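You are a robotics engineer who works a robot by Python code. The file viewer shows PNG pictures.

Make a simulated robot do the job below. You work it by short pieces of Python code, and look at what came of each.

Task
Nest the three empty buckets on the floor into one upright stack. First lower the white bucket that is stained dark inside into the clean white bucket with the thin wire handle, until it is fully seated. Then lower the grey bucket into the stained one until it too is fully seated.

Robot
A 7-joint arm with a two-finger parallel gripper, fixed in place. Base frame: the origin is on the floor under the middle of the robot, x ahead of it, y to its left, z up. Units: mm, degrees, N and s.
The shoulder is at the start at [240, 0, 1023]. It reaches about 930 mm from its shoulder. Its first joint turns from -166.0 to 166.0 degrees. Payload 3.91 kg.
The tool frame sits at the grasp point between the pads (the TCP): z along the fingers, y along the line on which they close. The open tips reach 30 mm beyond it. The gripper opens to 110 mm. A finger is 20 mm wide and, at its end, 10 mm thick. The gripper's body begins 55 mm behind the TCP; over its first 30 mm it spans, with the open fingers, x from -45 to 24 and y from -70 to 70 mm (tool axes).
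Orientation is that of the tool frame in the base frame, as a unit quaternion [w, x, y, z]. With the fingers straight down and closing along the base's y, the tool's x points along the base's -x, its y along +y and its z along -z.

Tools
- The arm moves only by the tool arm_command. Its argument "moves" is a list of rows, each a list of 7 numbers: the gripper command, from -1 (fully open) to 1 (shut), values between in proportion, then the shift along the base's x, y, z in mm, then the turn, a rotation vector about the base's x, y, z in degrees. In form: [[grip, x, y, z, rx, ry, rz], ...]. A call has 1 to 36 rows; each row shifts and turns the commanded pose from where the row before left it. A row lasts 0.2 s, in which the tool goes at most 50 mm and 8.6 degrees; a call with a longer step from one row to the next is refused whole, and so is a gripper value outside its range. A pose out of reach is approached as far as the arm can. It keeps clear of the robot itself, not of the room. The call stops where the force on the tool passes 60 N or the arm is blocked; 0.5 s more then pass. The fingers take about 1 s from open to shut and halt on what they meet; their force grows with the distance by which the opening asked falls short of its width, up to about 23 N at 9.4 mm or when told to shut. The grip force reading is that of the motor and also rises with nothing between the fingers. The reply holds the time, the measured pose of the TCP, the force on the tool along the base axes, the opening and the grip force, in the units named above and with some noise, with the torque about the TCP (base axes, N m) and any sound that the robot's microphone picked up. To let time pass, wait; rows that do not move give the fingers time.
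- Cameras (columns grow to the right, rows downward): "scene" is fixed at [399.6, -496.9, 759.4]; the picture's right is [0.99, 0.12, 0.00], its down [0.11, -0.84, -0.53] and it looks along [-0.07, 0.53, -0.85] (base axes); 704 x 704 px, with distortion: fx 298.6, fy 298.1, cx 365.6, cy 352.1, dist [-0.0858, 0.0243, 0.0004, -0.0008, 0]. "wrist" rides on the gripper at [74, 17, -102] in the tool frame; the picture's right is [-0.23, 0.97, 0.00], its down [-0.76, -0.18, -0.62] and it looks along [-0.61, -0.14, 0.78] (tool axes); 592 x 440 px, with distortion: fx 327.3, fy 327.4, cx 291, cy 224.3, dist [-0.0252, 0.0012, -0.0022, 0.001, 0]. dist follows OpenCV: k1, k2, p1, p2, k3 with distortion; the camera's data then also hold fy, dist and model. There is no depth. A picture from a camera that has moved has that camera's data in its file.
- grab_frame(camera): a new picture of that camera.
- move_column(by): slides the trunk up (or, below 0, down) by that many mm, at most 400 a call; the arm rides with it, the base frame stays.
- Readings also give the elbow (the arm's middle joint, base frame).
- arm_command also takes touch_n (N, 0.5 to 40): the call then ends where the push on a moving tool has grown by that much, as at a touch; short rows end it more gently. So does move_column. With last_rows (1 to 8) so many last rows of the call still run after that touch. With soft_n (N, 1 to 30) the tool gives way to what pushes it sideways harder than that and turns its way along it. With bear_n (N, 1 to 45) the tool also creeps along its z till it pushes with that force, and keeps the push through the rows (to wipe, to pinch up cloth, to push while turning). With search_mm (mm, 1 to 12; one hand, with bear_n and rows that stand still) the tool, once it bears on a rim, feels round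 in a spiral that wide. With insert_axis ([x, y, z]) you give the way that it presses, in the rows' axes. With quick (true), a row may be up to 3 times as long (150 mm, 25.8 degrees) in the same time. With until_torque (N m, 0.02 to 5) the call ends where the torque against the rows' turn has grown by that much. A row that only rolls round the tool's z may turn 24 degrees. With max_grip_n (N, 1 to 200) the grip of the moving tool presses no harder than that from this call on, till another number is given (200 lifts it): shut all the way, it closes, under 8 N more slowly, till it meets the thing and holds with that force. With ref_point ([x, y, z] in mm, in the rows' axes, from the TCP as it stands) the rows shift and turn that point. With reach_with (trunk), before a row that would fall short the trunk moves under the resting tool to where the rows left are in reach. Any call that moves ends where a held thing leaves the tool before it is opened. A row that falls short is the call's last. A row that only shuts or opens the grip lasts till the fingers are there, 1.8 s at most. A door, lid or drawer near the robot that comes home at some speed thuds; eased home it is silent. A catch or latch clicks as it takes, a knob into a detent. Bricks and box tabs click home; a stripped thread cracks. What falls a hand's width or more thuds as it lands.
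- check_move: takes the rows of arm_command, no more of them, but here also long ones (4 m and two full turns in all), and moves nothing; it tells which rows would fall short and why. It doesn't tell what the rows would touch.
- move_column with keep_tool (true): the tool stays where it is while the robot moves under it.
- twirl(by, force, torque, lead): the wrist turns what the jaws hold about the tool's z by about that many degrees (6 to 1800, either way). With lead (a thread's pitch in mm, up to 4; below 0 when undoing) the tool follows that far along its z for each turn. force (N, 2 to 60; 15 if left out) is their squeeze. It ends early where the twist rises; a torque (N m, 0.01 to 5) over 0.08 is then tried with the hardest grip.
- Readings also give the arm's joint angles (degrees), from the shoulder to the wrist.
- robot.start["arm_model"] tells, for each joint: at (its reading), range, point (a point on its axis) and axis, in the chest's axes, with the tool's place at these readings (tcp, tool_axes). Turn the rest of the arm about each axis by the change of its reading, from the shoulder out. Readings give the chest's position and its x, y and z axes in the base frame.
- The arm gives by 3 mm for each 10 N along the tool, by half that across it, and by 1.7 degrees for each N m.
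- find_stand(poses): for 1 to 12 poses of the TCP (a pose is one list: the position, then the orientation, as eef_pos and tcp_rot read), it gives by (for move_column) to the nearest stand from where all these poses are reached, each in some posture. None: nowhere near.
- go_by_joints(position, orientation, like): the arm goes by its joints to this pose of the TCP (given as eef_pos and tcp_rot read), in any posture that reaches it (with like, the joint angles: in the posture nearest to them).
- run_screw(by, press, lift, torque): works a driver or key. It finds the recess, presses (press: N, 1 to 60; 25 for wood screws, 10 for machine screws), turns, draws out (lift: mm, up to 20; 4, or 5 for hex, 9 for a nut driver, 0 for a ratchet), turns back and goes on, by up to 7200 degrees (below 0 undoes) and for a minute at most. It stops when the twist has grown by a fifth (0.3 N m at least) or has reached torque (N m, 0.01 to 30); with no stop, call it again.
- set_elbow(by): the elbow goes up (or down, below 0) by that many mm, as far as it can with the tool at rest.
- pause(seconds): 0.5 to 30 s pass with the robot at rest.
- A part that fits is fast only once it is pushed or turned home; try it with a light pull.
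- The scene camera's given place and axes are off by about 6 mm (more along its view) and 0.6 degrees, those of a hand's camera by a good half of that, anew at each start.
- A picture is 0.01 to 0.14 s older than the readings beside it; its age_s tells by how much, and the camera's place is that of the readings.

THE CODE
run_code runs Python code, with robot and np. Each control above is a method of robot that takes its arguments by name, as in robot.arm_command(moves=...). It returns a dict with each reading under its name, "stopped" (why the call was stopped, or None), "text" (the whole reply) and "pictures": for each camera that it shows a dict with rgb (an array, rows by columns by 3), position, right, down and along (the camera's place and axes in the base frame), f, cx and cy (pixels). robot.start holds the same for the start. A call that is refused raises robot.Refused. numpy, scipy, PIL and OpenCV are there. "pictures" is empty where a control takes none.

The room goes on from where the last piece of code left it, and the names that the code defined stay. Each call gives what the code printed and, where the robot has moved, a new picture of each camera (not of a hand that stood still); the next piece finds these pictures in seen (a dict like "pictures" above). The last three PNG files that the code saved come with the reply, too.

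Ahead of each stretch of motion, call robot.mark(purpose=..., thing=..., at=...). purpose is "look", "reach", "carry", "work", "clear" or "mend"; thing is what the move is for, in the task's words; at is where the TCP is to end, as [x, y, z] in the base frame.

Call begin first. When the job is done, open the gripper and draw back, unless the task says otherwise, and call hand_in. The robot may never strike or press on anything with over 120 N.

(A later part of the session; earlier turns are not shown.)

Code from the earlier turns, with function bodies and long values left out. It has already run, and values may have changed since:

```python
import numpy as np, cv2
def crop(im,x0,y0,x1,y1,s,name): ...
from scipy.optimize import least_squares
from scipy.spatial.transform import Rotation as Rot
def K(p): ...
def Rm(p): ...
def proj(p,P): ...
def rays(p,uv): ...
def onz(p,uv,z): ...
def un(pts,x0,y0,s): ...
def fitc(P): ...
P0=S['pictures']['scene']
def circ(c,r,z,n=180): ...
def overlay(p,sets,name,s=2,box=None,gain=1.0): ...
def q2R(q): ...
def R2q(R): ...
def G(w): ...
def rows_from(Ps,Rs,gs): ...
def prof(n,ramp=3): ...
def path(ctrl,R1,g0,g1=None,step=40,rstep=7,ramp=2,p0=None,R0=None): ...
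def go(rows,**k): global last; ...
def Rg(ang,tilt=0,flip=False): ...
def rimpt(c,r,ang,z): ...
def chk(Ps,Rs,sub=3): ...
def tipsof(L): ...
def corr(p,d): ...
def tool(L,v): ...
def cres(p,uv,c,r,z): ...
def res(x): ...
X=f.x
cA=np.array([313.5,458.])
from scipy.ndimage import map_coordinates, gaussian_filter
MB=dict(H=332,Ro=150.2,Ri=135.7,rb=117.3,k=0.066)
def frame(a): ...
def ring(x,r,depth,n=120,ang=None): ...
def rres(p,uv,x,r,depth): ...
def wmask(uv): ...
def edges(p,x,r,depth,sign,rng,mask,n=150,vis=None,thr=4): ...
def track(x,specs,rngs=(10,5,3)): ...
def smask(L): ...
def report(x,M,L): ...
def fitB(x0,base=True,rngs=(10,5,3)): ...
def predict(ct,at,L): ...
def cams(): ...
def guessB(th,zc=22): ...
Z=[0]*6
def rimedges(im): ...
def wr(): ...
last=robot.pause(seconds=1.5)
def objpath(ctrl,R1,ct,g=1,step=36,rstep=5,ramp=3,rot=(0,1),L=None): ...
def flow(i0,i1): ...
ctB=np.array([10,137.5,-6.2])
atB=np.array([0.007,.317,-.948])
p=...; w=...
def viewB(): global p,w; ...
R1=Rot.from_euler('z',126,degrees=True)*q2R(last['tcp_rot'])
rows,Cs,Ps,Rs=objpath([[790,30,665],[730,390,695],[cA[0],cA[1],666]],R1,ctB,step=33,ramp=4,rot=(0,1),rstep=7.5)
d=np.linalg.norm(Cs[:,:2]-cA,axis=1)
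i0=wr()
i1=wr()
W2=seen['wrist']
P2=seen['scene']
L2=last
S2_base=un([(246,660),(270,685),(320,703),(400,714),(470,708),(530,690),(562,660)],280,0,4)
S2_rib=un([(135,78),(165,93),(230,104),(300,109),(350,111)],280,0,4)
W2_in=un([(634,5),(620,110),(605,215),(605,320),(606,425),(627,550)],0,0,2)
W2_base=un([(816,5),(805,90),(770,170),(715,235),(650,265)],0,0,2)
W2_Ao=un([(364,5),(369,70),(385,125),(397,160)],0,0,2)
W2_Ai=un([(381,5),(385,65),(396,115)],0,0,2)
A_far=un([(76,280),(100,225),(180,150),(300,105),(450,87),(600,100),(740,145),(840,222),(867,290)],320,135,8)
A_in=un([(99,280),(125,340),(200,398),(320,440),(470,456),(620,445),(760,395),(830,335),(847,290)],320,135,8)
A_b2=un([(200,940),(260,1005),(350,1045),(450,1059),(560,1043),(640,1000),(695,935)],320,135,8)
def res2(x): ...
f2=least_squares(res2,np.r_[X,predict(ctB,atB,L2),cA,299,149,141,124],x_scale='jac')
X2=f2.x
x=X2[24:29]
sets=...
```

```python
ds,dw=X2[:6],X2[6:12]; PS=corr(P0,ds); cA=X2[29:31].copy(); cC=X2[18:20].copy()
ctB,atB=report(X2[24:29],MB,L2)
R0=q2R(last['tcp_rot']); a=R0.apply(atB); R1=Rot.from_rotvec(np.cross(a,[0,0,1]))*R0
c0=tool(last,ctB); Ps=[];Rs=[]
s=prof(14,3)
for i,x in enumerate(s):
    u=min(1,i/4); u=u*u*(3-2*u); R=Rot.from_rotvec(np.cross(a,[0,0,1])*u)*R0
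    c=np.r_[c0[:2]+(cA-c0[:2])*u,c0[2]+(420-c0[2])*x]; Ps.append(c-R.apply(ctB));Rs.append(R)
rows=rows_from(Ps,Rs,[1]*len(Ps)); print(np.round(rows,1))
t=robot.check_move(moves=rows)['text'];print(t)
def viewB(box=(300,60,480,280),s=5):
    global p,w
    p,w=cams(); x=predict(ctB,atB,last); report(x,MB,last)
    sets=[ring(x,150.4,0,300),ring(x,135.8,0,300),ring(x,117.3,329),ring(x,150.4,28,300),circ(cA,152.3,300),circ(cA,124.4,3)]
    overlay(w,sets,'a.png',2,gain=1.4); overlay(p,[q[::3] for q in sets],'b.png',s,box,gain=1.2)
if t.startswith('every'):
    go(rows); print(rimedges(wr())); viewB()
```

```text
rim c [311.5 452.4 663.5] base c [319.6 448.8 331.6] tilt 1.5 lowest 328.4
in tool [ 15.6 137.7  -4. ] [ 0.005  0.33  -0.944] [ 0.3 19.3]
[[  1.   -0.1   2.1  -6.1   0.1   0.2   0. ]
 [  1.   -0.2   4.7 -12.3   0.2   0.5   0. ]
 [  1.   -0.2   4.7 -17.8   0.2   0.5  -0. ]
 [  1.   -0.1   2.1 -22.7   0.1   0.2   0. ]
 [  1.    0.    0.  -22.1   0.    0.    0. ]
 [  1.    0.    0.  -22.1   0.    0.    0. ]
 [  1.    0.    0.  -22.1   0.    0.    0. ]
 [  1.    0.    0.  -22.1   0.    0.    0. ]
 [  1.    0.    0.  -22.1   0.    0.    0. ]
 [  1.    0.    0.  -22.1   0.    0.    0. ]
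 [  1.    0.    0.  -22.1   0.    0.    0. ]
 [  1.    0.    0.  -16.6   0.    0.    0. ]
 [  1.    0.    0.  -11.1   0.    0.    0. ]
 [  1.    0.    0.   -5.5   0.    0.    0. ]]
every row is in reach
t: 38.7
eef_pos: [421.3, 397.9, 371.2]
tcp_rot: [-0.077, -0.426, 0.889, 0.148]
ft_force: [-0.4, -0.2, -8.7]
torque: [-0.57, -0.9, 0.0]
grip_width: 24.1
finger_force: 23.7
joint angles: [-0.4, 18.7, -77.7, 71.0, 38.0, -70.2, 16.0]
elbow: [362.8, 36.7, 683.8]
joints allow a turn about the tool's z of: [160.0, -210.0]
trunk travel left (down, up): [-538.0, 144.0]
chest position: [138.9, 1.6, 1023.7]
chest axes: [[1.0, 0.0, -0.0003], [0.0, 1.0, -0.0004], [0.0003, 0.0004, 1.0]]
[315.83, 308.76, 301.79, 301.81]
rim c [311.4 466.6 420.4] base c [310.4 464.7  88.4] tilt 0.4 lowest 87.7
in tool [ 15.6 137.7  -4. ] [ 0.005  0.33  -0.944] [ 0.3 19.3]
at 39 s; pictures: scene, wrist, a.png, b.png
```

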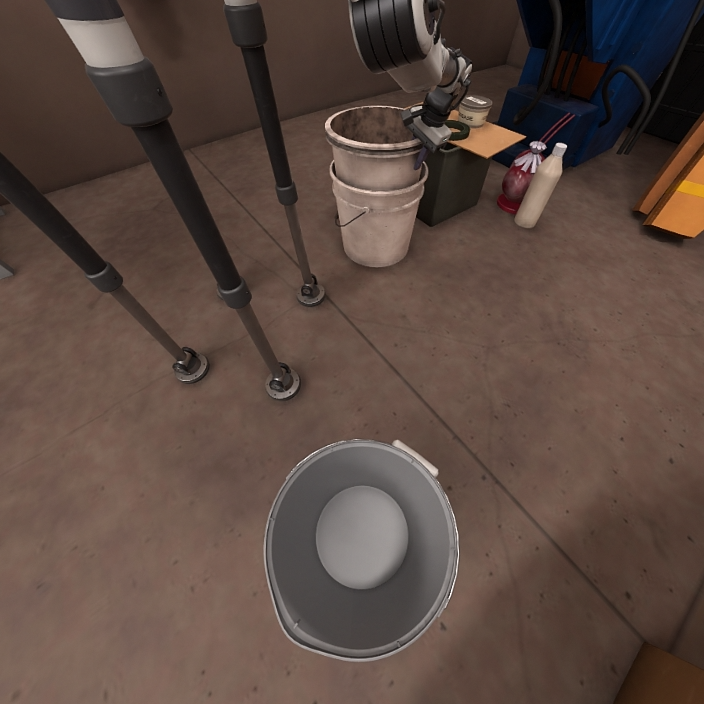

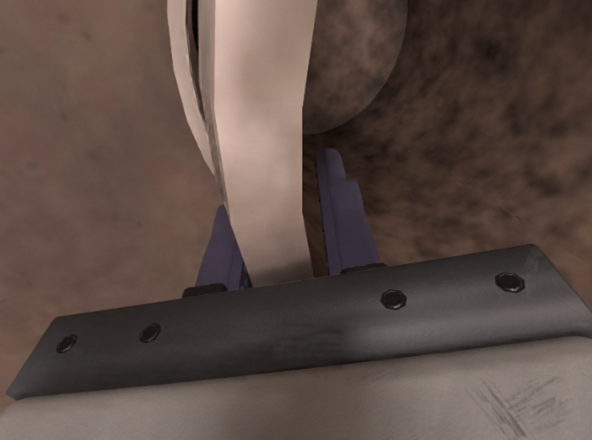

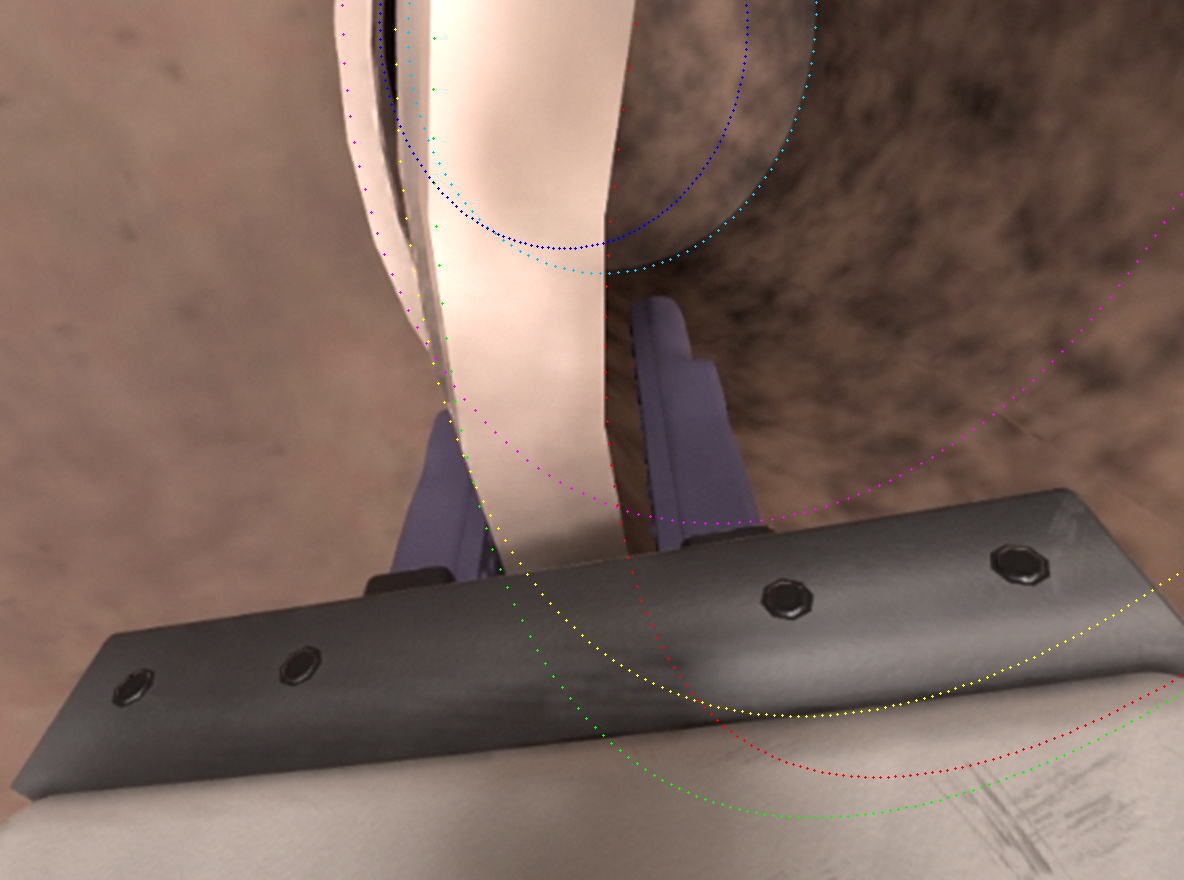

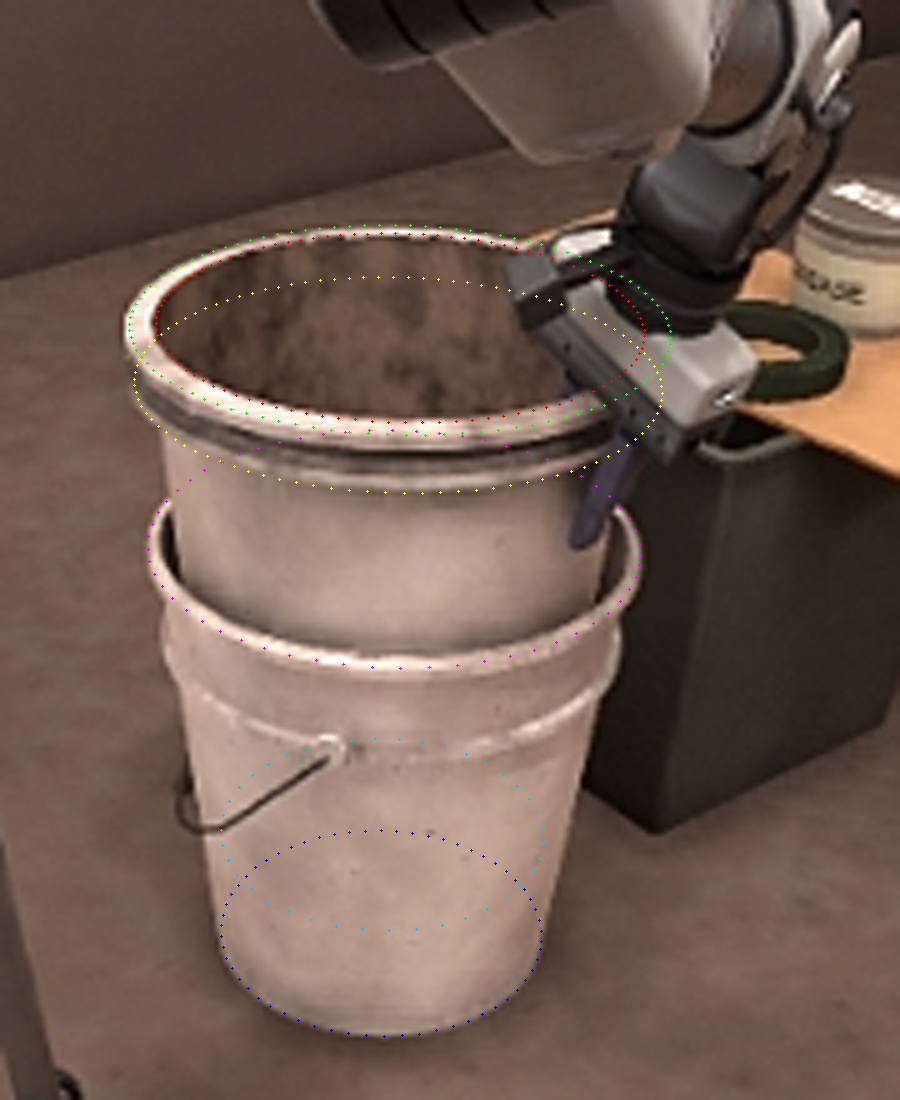

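```python
R0=q2R(last['tcp_rot']); ex=R0.apply([1,0,0]); aA=np.degrees(np.arctan2(ex[1],ex[0]))+90; print(aA)
er=np.array([np.cos(np.radians(aA)),np.sin(np.radians(aA)),0]); et=np.array([er[1],-er[0],0])
def atA(r,t,z): return np.r_[cA,z]+er*r+et*t
def inA(P): d=np.array(P)-np.r_[cA,0]; return np.round([d@er,d@et,d[2]],1)
print(inA(last['eef_pos']))
t0=inA(last['eef_pos'])[1]
rows=path([atA(151.5,t0,343)],Rg(aA,4.8),1,step=10,rstep=3,ramp=1)
t=robot.check_move(moves=rows+[[1,0,0,-65,0,0,0]])['text'];print(t)
if t.startswith('every'):
    robot.mark(purpose='carry',thing='white bucket stained dark inside',at=list(map(float,atA(147,t0,288))))
    go(rows); print(inA(last['eef_pos']),inA(tool(last,[0,-last['grip_width']/2,30])))
    p,w=cams(); overlay(w,[circ(cA,154,300,400),circ(cA,144,300,400)],'a.png',2,gain=1.4); overlay(p,[circ(cA,152.3,300,40),circ(cA,124.4,3,40)],'b.png',6,(310,90,470,275),gain=1.2)
```

```text
-38.6886334792278
[127.6 -15.4 371.2]
every row is in reach
t: 40.3
eef_pos: [439.0, 384.0, 342.6]
tcp_rot: [-0.019, -0.432, 0.9, 0.048]
ft_force: [-2.1, 2.9, -6.9]
torque: [-0.23, -0.45, 0.0]
grip_width: 18.7
finger_force: 23.0
joint angles: [-5.7, 20.9, -79.5, 66.9, 27.1, -69.2, 24.4]
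elbow: [369.1, 49.2, 687.8]
joints allow a turn about the tool's z of: [160.0, -230.0]
trunk travel left (down, up): [-538.0, 144.0]
chest position: [138.9, 1.6, 1023.7]
chest axes: [[1.0, 0.0, -0.0003], [0.0, 1.0, -0.0004], [0.0003, 0.0004, 1.0]]
[150.1 -15.7 342.6] [156.3 -15.9 311.8]
at 40 s; pictures: scene, wrist, a.png, b.png
```

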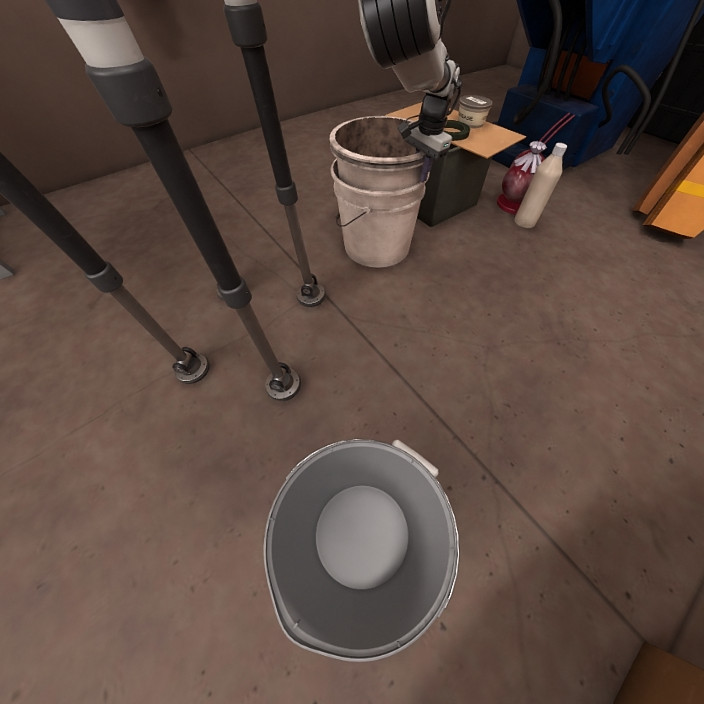

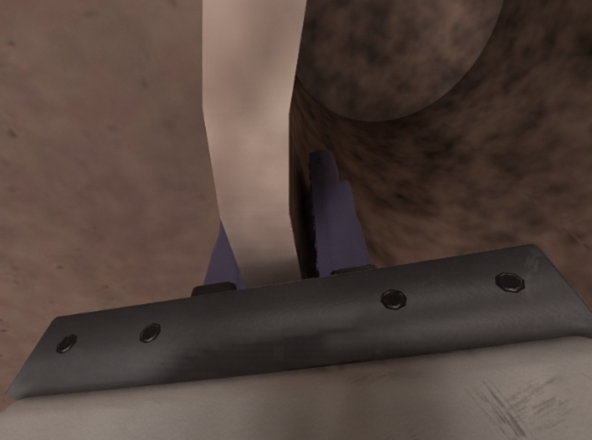

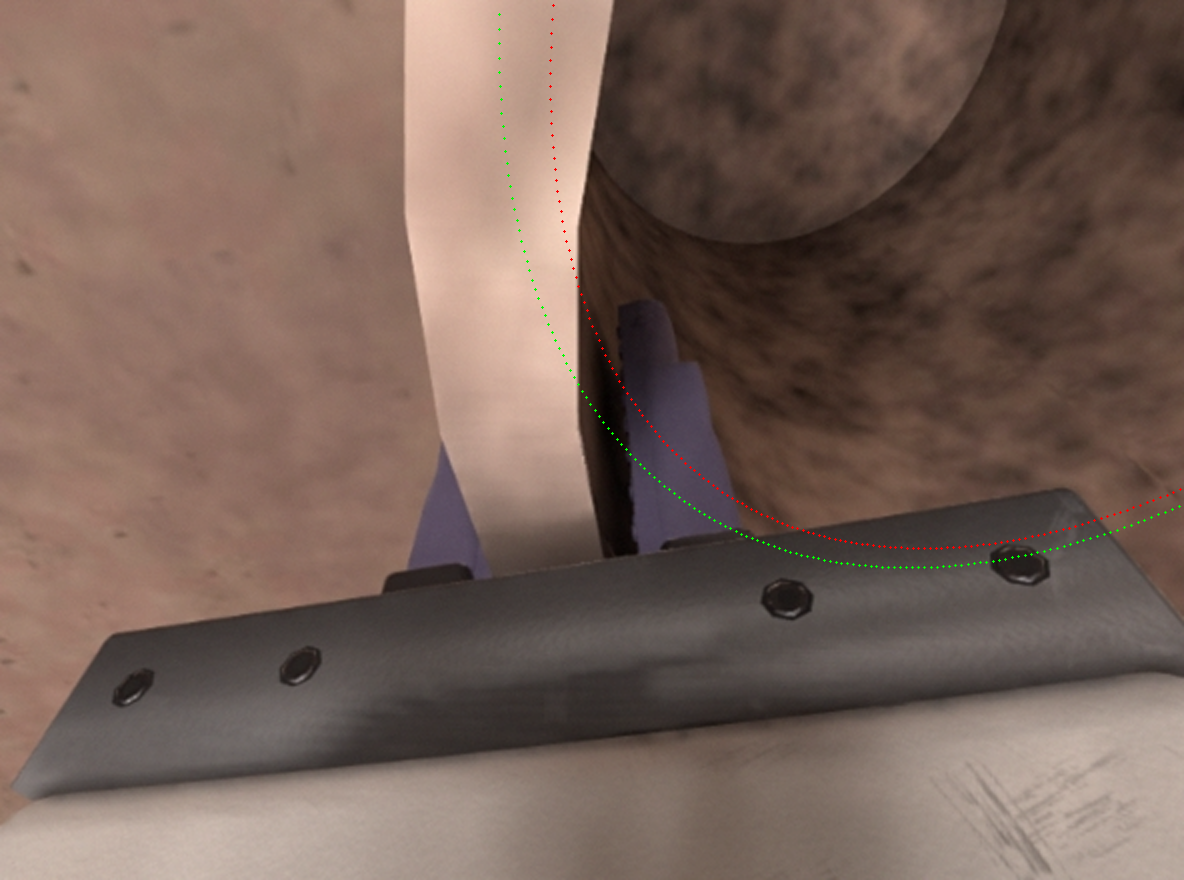

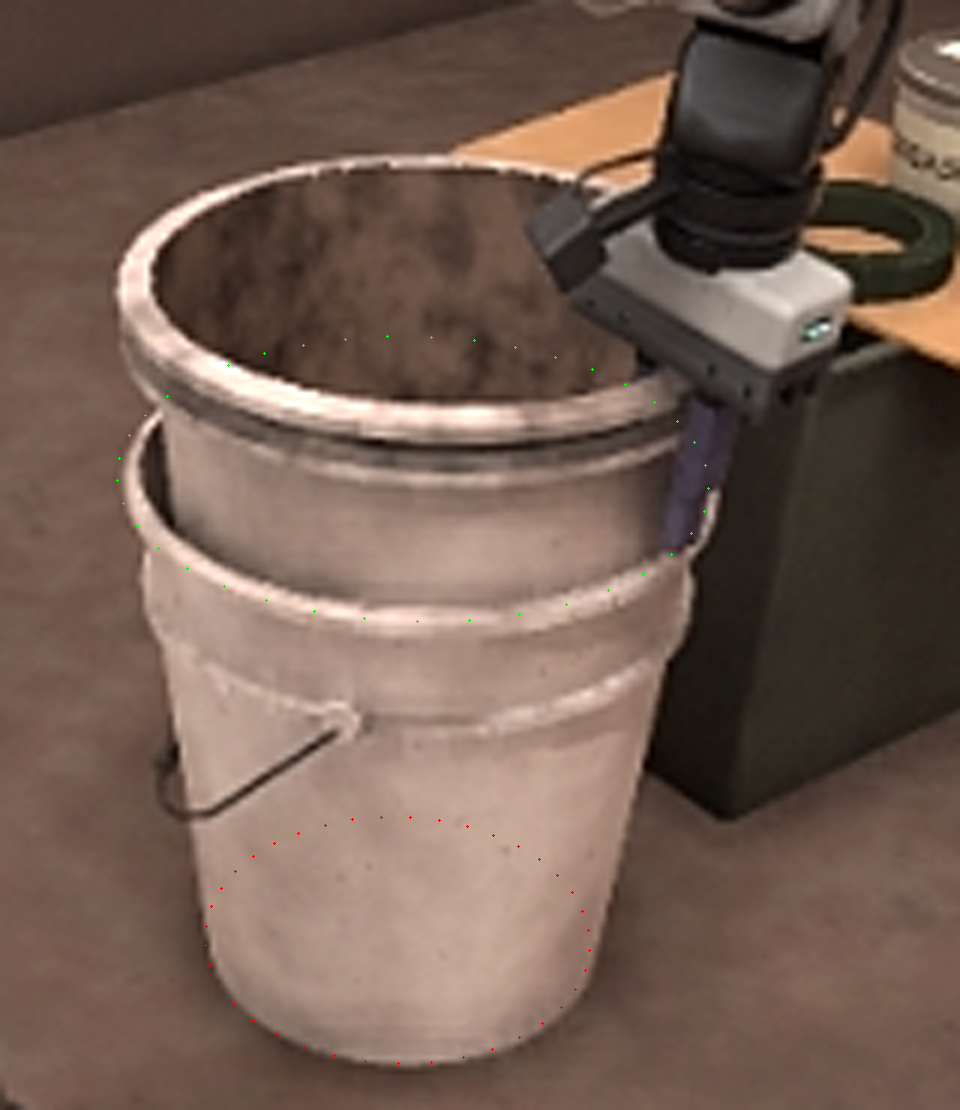

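```python
rx=-np.array([er[1],-er[0],0]); 
dR=(Rg(aA,3.8)*Rg(aA,6).inv()).as_rotvec(degrees=True)
rows=[[1]+list(-er*1.2+[0,0,-3])+list(dR/2)]*2+[[1]+list(-er*.33+[0,0,-5])+[0,0,0]]*12
rows=[[float(v) for v in r] for r in rows]
go(rows,touch_n=11); print(inA(last['eef_pos']),inA(tool(last,[0,-last['grip_width']/2,30])))
def viewA():
    global p,w
    p,w=cams(); overlay(w,[circ(cA,154,300,400),circ(cA,144,300,400)],'a.png',2,gain=1.4); overlay(p,[circ(cA,152.3,300,40),circ(cA,124.4,3,40)],'b.png',6,(310,90,470,275),gain=1.2)
viewA()
```

```text
t: 42.1
eef_pos: [439.0, 385.3, 327.1]
tcp_rot: [-0.015, -0.432, 0.901, 0.034]
ft_force: [-1.8, -0.9, -4.5]
torque: [-0.2, -0.53, 0.01]
grip_width: 17.6
finger_force: 22.9
joint angles: [-10.5, 22.0, -77.9, 62.3, 27.0, -66.8, 26.1]
elbow: [372.3, 62.3, 692.4]
joints allow a turn about the tool's z of: [150.0, -230.0]
trunk travel left (down, up): [-538.0, 144.0]
chest position: [138.8, 1.5, 1023.5]
chest axes: [[1.0, 0.0, -0.0002], [0.0, 1.0, -0.0003], [0.0002, 0.0003, 1.0]]
stopped in row 7: the force on the tool changed by as much as was asked; the commanded pose now lies on the row's line, as far along as the tool got
[149.3 -16.7 327.1] [155.8 -16.7 296.5]
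at 42 s; pictures: scene, wrist, a.png, b.png
```

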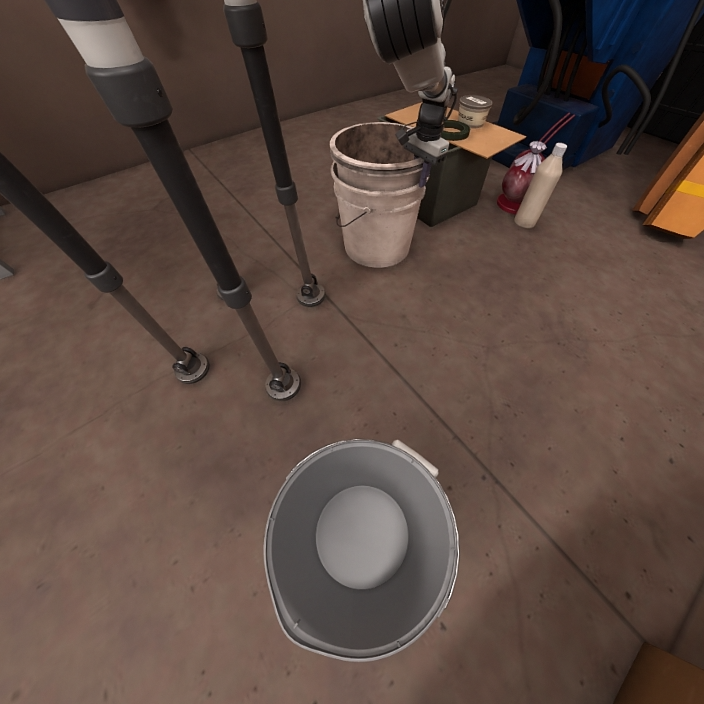

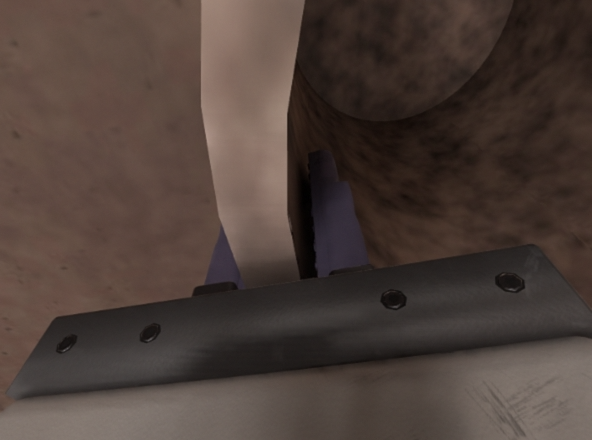

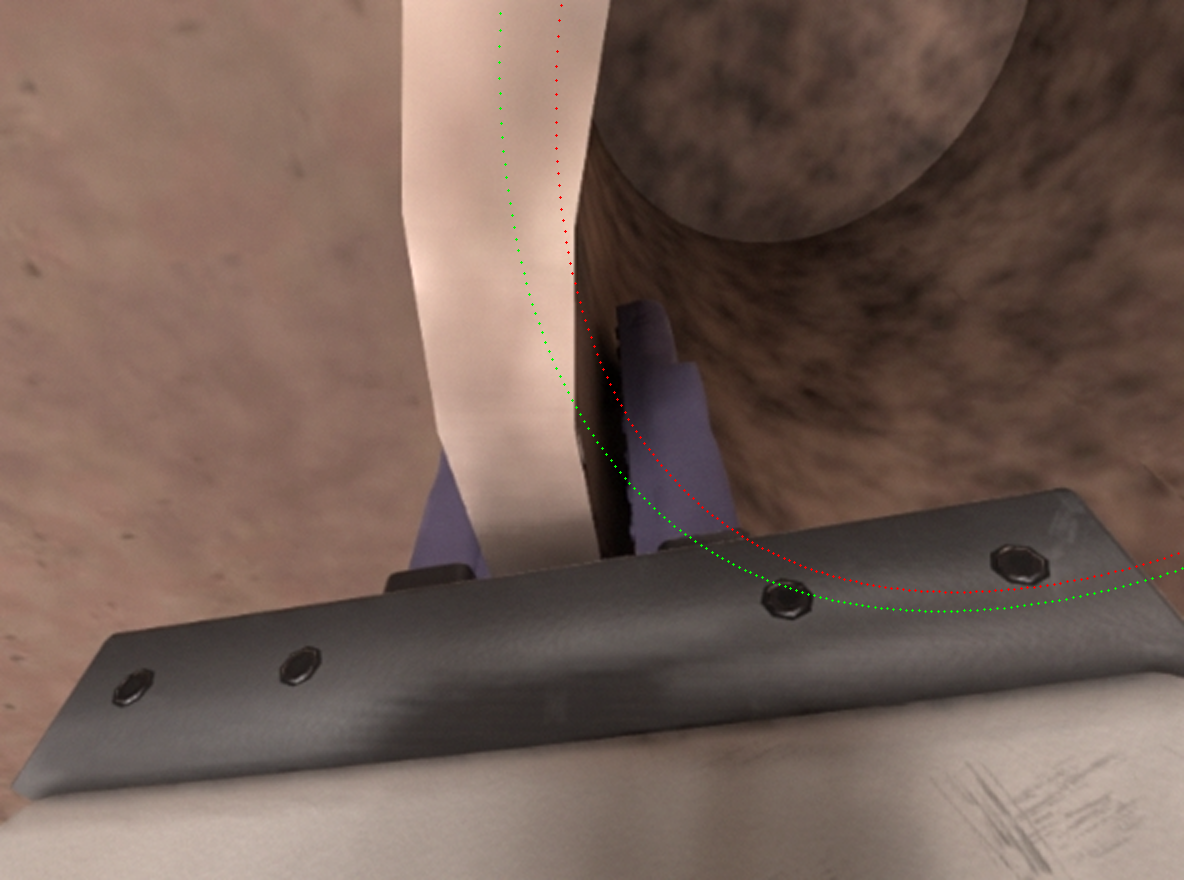

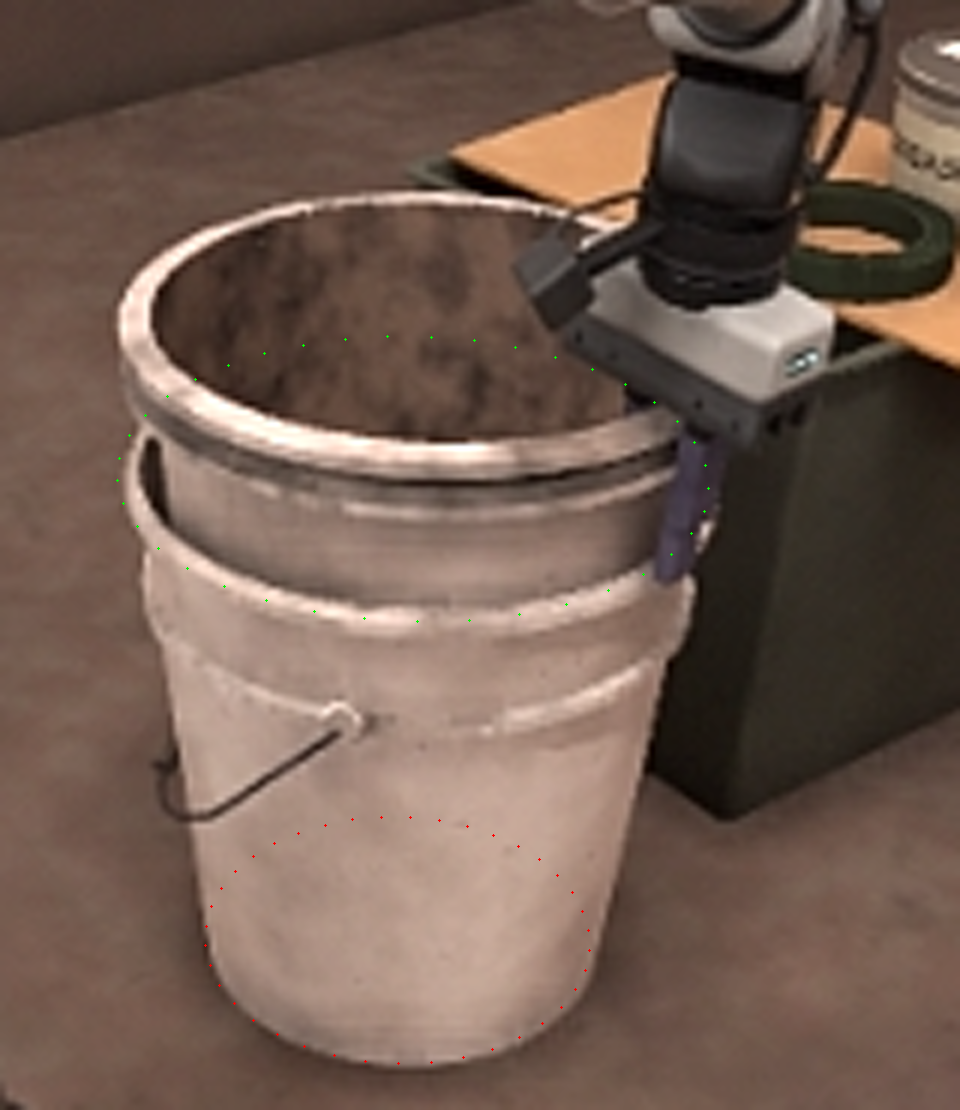

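```python
go(path([atA(148,-16,331),atA(142.5,-15.6,332)],q2R(last['tcp_rot']),1,step=5,ramp=1)); print(inA(last['eef_pos']))
def rimw(im):
    g=im.astype(float).mean(2); d=np.gradient(gaussian_filter(g[40:50].mean(0),1)); return 180+d[180:280].argmax(),270+d[270:360].argmin()
print(rimw(wr()))
for N in(8,6.5,5.3,4.3,3.4,2.6):
    last=robot.arm_command(moves=[[1]+Z]*3,max_grip_n=N); e=rimw(wr())
    print(N,last['t'],last['mean force'] if 'mean force' in last else None,last['ft_force'],last['torque'],last['grip_width'],last['finger_force'],last['stopped'],e,[k for k in last if 'sound' in k or 'heard' in k])
    if last['stopped'] or e[1]-e[0]<85: break
print(last['text']); viewA()
```

```text
t: 42.9
eef_pos: [432.3, 387.6, 332.2]
tcp_rot: [-0.012, -0.431, 0.902, 0.024]
ft_force: [-1.6, 0.6, -8.3]
torque: [-0.46, -0.63, 0.02]
grip_width: 17.8
finger_force: 22.6
joint angles: [-11.6, 22.0, -78.0, 63.2, 26.0, -68.2, 28.0]
elbow: [373.4, 61.4, 692.2]
joints allow a turn about the tool's z of: [150.0, -230.0]
trunk travel left (down, up): [-538.0, 144.0]
chest position: [138.9, 1.6, 1023.6]
chest axes: [[1.0, 0.0, -0.0003], [0.0, 1.0, -0.0005], [0.0003, 0.0005, 1.0]]
[142.6 -14.3 332.2]
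(np.int64(204), np.int64(300))
8 43.5 [-1.6, 1.38, -8.37] [-2.8, 1.7, -7.7] [-0.17, -0.3, 0.01] 19.2 8.5 None (np.int64(204), np.int64(301)) []
6.5 44.2 [-2.44, 1.82, -8.61] [-3.2, 2.1, -8.8] [-0.09, -0.23, 0.01] 18.9 7.6 None (np.int64(204), np.int64(301)) []
5.3 44.9 [-2.69, 1.91, -7.66] [-3.2, 1.6, -7.3] [-0.02, -0.2, 0.0] 19.0 5.2 None (np.int64(204), np.int64(300)) []
4.3 45.6 [-2.42, 1.93, -7.11] [-2.1, 1.8, -7.9] [-0.04, -0.22, -0.01] 19.0 4.3 None (np.int64(204), np.int64(300)) []
3.4 46.3 [-2.8, 2.08, -7.48] [-2.7, 2.2, -7.2] [-0.04, -0.21, 0.0] 19.0 4.5 None (np.int64(204), np.int64(300)) []
2.6 47.0 [-2.49, 2.27, -7.52] [-2.6, 2.6, -7.9] [-0.04, -0.11, -0.04] 19.0 2.9 None (np.int64(204), np.int64(300)) []
t: 47.0
eef_pos: [430.6, 388.5, 332.5]
tcp_rot: [-0.015, -0.43, 0.902, 0.035]
ft_force: [-2.6, 2.6, -7.9]
mean force: [-2.49, 2.27, -7.52]
torque: [-0.04, -0.11, -0.04]
grip_width: 19.0
finger_force: 2.9
joint angles: [-10.5, 21.5, -78.0, 63.8, 26.4, -67.7, 27.1]
elbow: [369.0, 60.3, 691.0]
joints allow a turn about the tool's z of: [150.0, -230.0]
trunk travel left (down, up): [-538.0, 144.0]
chest position: [138.9, 1.5, 1023.7]
chest axes: [[1.0, 0.0, -0.0003], [0.0, 1.0, -0.0003], [0.0003, 0.0003, 1.0]]
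at 47 s; pictures: scene, wrist, a.png, b.png
```

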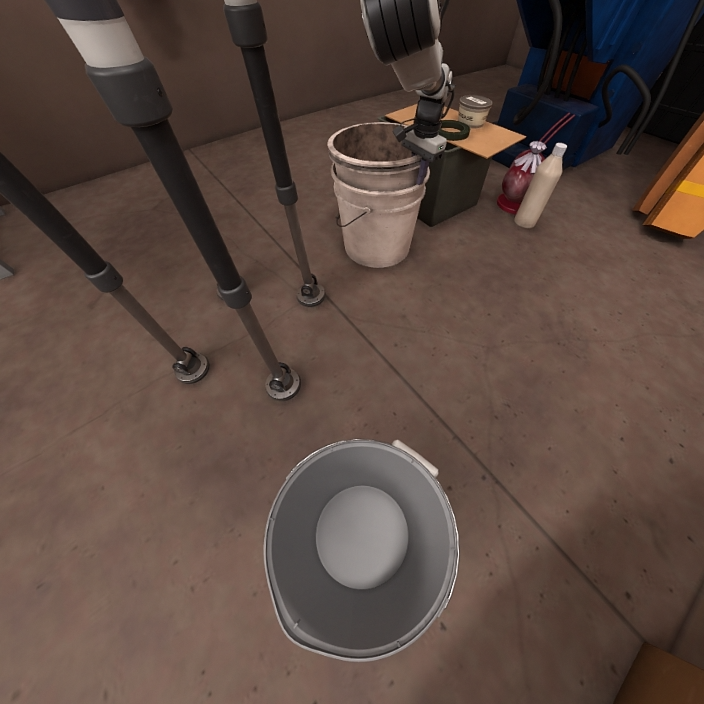

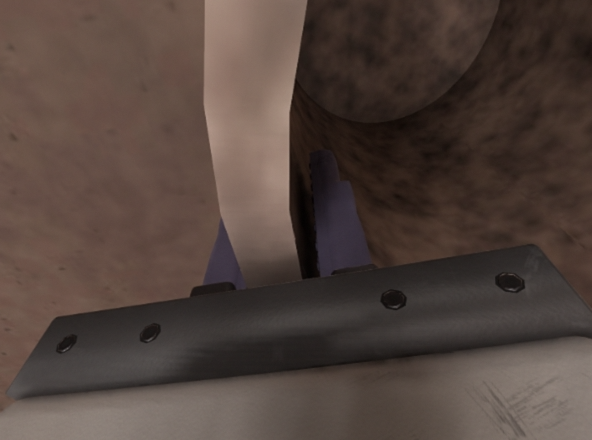

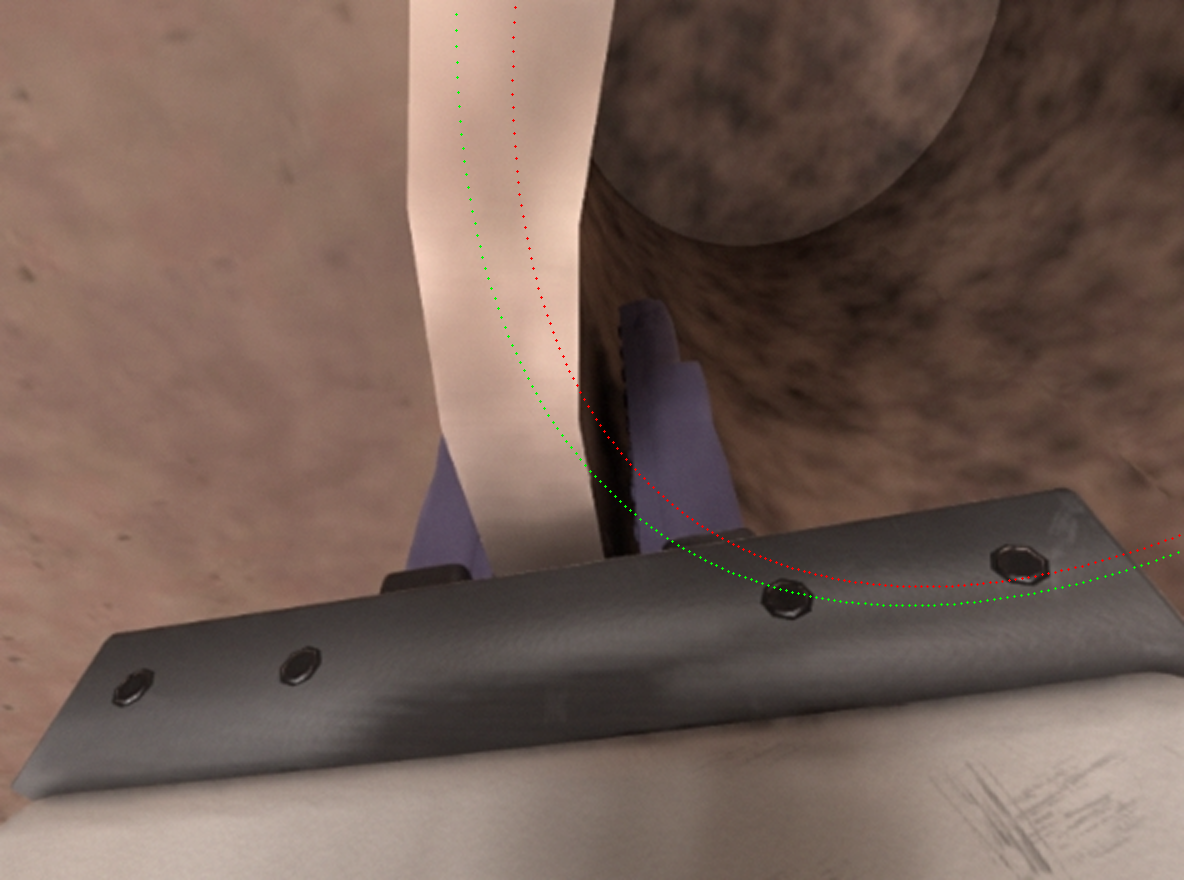

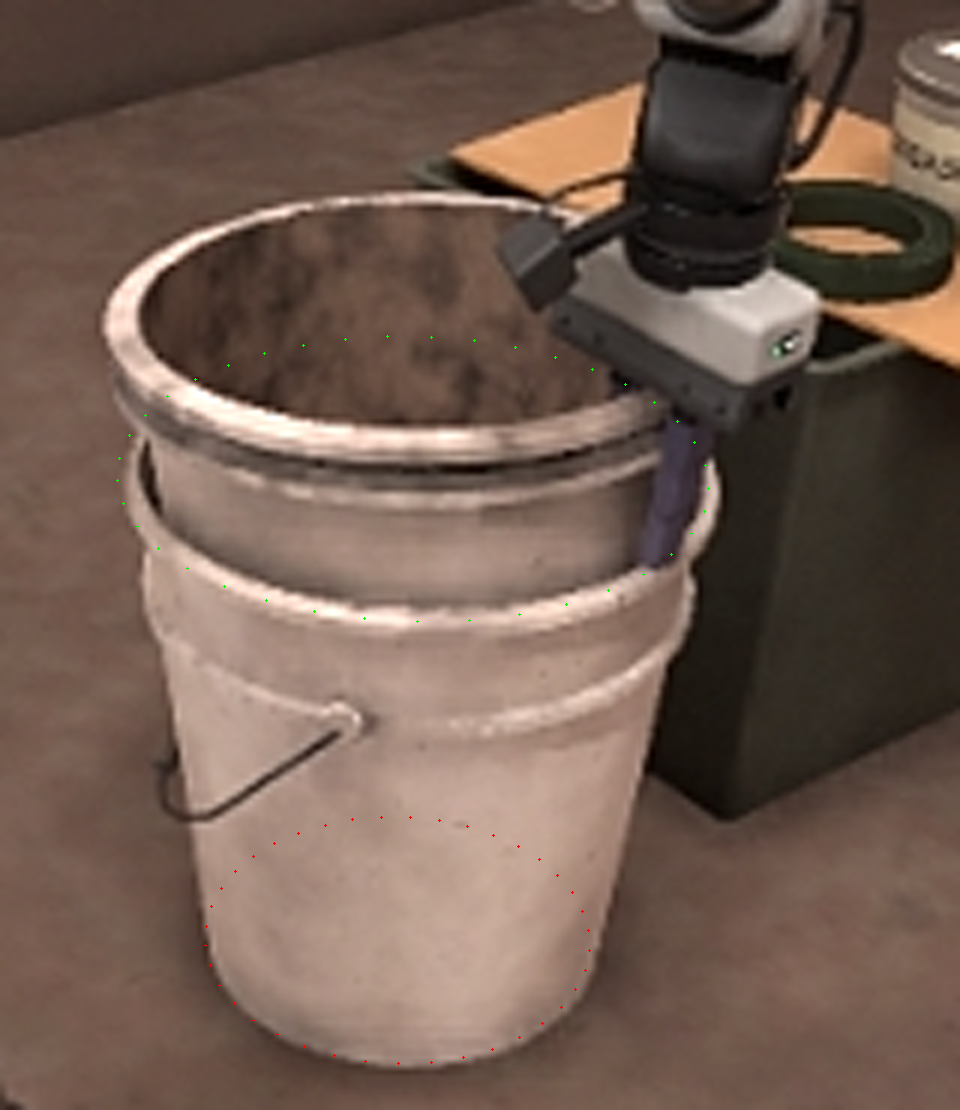

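```python
for N in(1.9,1.4,1.0):
    last=robot.arm_command(moves=[[1]+Z]*3,max_grip_n=N); e=rimw(wr())
    print(N,last['t'],last.get('mean force'),last['ft_force'],last['torque'],last['grip_width'],last['finger_force'],last['stopped'],e)
    if last['stopped'] or e[1]-e[0]<85: break
print(last['text']); viewA()
```

```text
1.9 47.7 [-2.88, 2.01, -7.22] [-3.8, 2.2, -7.6] [-0.03, -0.18, -0.06] 19.0 2.1 None (np.int64(204), np.int64(300))
1.4 48.4 [-2.71, 1.99, -7.2] [-2.3, 1.6, -8.2] [-0.06, -0.14, 0.0] 19.0 2.2 None (np.int64(204), np.int64(300))
1.0 49.1 [-2.67, 1.9, -7.28] [-3.2, 3.6, -7.4] [-0.01, -0.14, -0.05] 19.0 2.9 None (np.int64(204), np.int64(300))
t: 49.1
eef_pos: [430.6, 388.5, 332.5]
tcp_rot: [-0.015, -0.43, 0.902, 0.035]
ft_force: [-3.2, 3.6, -7.4]
mean force: [-2.67, 1.9, -7.28]
torque: [-0.01, -0.14, -0.05]
grip_width: 19.0
finger_force: 2.9
joint angles: [-10.5, 21.5, -78.0, 63.8, 26.4, -67.7, 27.1]
elbow: [369.0, 60.3, 691.0]
joints allow a turn about the tool's z of: [150.0, -230.0]
trunk travel left (down, up): [-538.0, 144.0]
chest position: [138.9, 1.5, 1023.7]
chest axes: [[1.0, 0.0, -0.0003], [0.0, 1.0, -0.0003], [0.0003, 0.0003, 1.0]]
at 49 s; pictures: scene, wrist, a.png, b.png
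```

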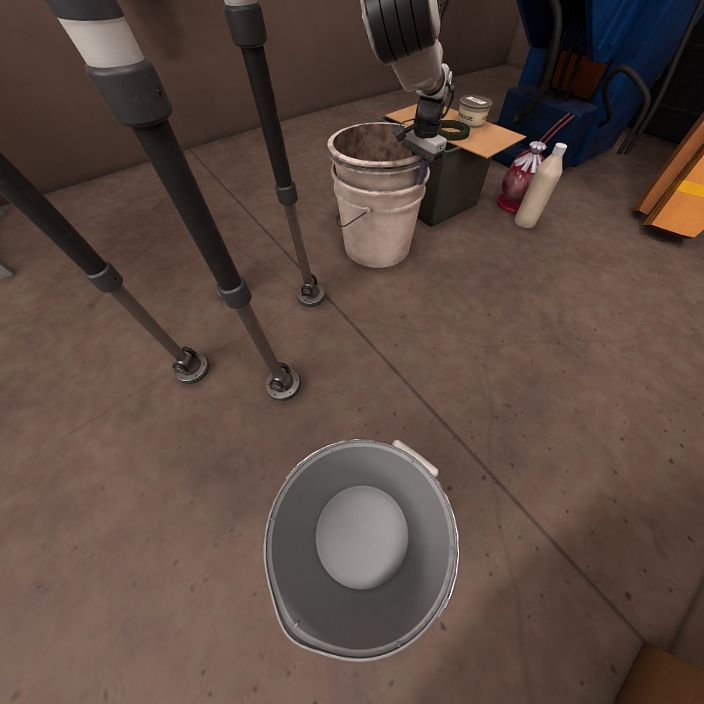

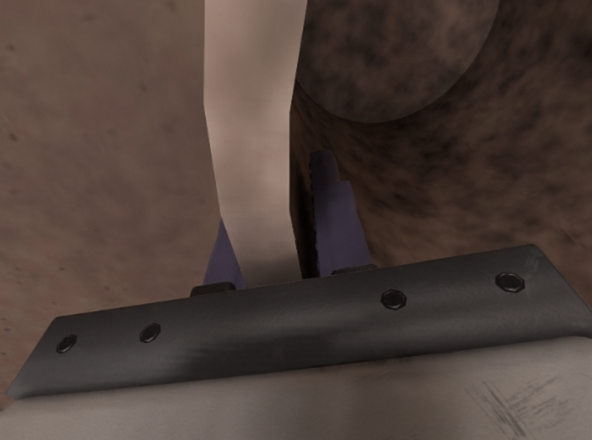

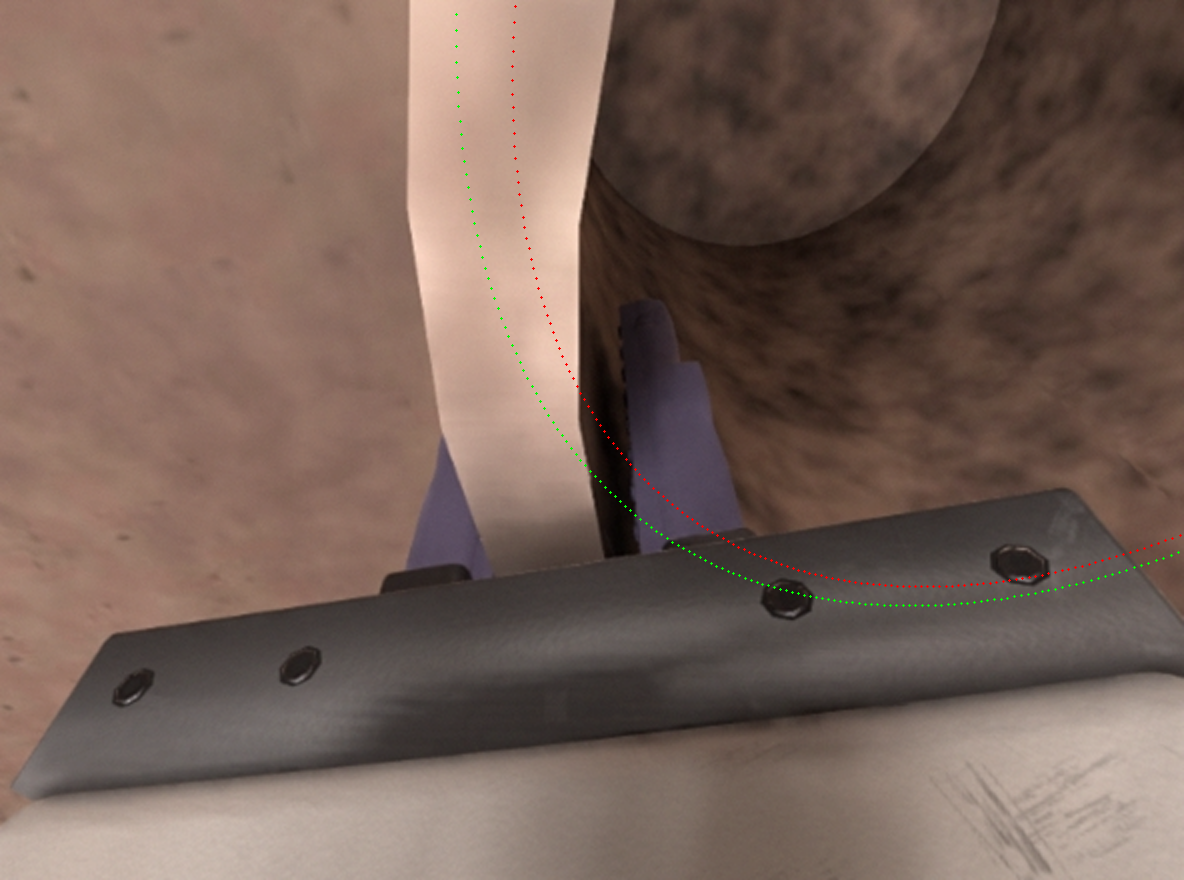

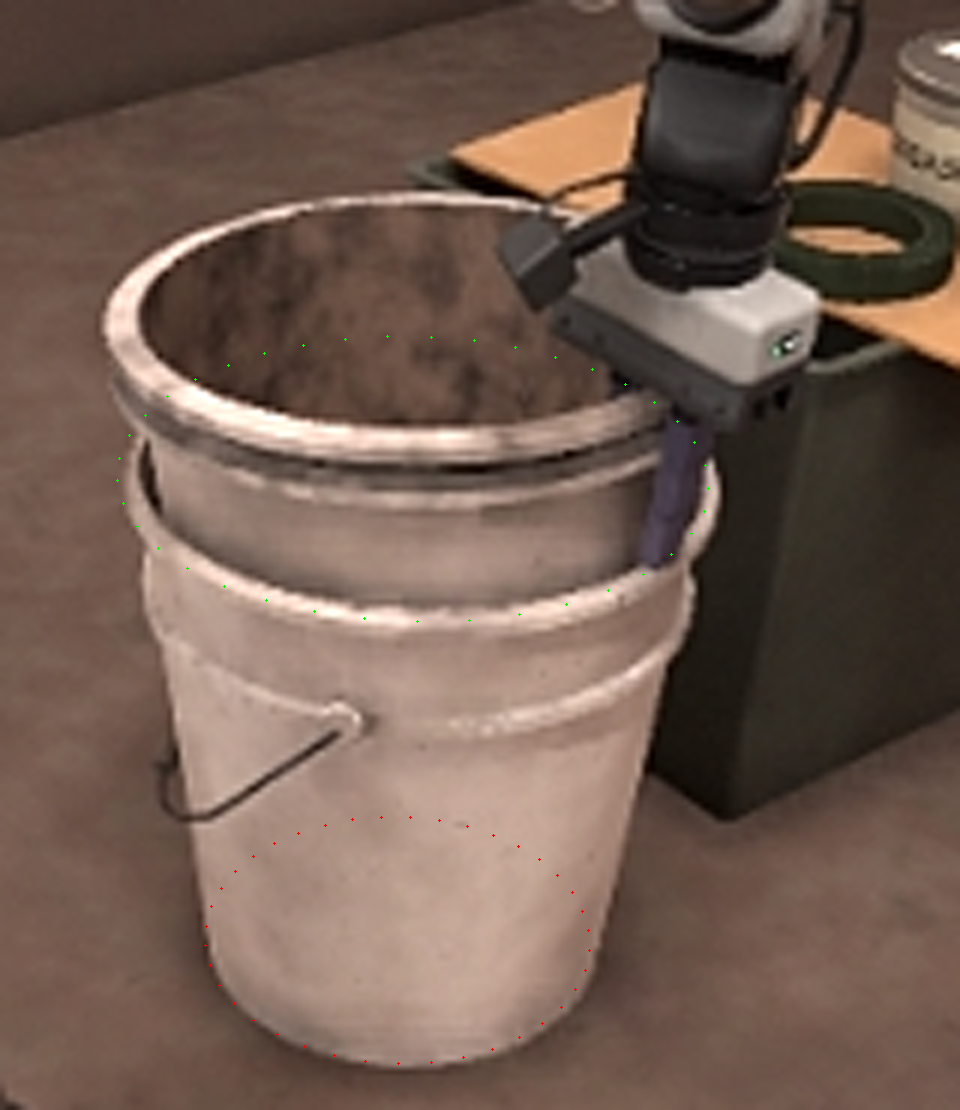

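```python
dR=(Rg(aA,3.6)*Rg(aA,4.4).inv()).as_rotvec(degrees=True)
F=lambda rows:[[float(v) for v in r] for r in rows]
rows=[[1]+Z]+[[1]+list(er*d)+list(dR/3) for d in(4,4.5,3)]
go(F(rows),max_grip_n=200); print(inA(last['eef_pos']),inA(tool(last,[0,-last['grip_width']/2,30])))
rows=[[1,0,0,-4,0,0,0]]*3+[[1]+list(-er*.45+[0,0,-5])+[0,0,0]]*8
go(F(rows),touch_n=12); print(inA(last['eef_pos']),inA(tool(last,[0,-last['grip_width']/2,30]))); viewA()
```

```text
t: 50.2
eef_pos: [439.7, 380.5, 332.3]
tcp_rot: [-0.014, -0.434, 0.9, 0.031]
ft_force: [-3.9, 2.9, -7.5]
torque: [0.04, -0.12, 0.06]
grip_width: 18.1
finger_force: 22.5
joint angles: [-8.3, 21.1, -78.6, 64.3, 25.7, -68.2, 25.5]
elbow: [368.8, 54.5, 691.9]
joints allow a turn about the tool's z of: [150.0, -230.0]
trunk travel left (down, up): [-538.0, 144.0]
chest position: [138.9, 1.5, 1023.7]
chest axes: [[1.0, 0.0, -0.0003], [0.0, 1.0, -0.0003], [0.0003, 0.0003, 1.0]]
[152.8 -13.4 332.3] [159.8 -13.4 301.8]
t: 51.6
eef_pos: [442.0, 381.5, 324.4]
tcp_rot: [-0.02, -0.434, 0.9, 0.033]
ft_force: [-0.3, -1.1, -7.8]
torque: [-0.37, -0.63, -0.02]
grip_width: 18.1
finger_force: 22.1
joint angles: [-10.5, 22.0, -77.1, 61.7, 27.6, -66.9, 24.7]
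elbow: [373.8, 62.5, 693.8]
joints allow a turn about the tool's z of: [160.0, -220.0]
trunk travel left (down, up): [-538.0, 144.0]
chest position: [139.0, 1.6, 1023.6]
chest axes: [[1.0, 0.0, -0.0005], [0.0, 1.0, -0.0005], [0.0005, 0.0005, 1.0]]
stopped in row 4: the force on the tool changed by as much as was asked; the commanded pose now lies on the row's line, as far along as the tool got
[154.  -15.6 324.4] [160.7 -15.4 293.8]
at 52 s; pictures: scene, wrist, a.png, b.png
```

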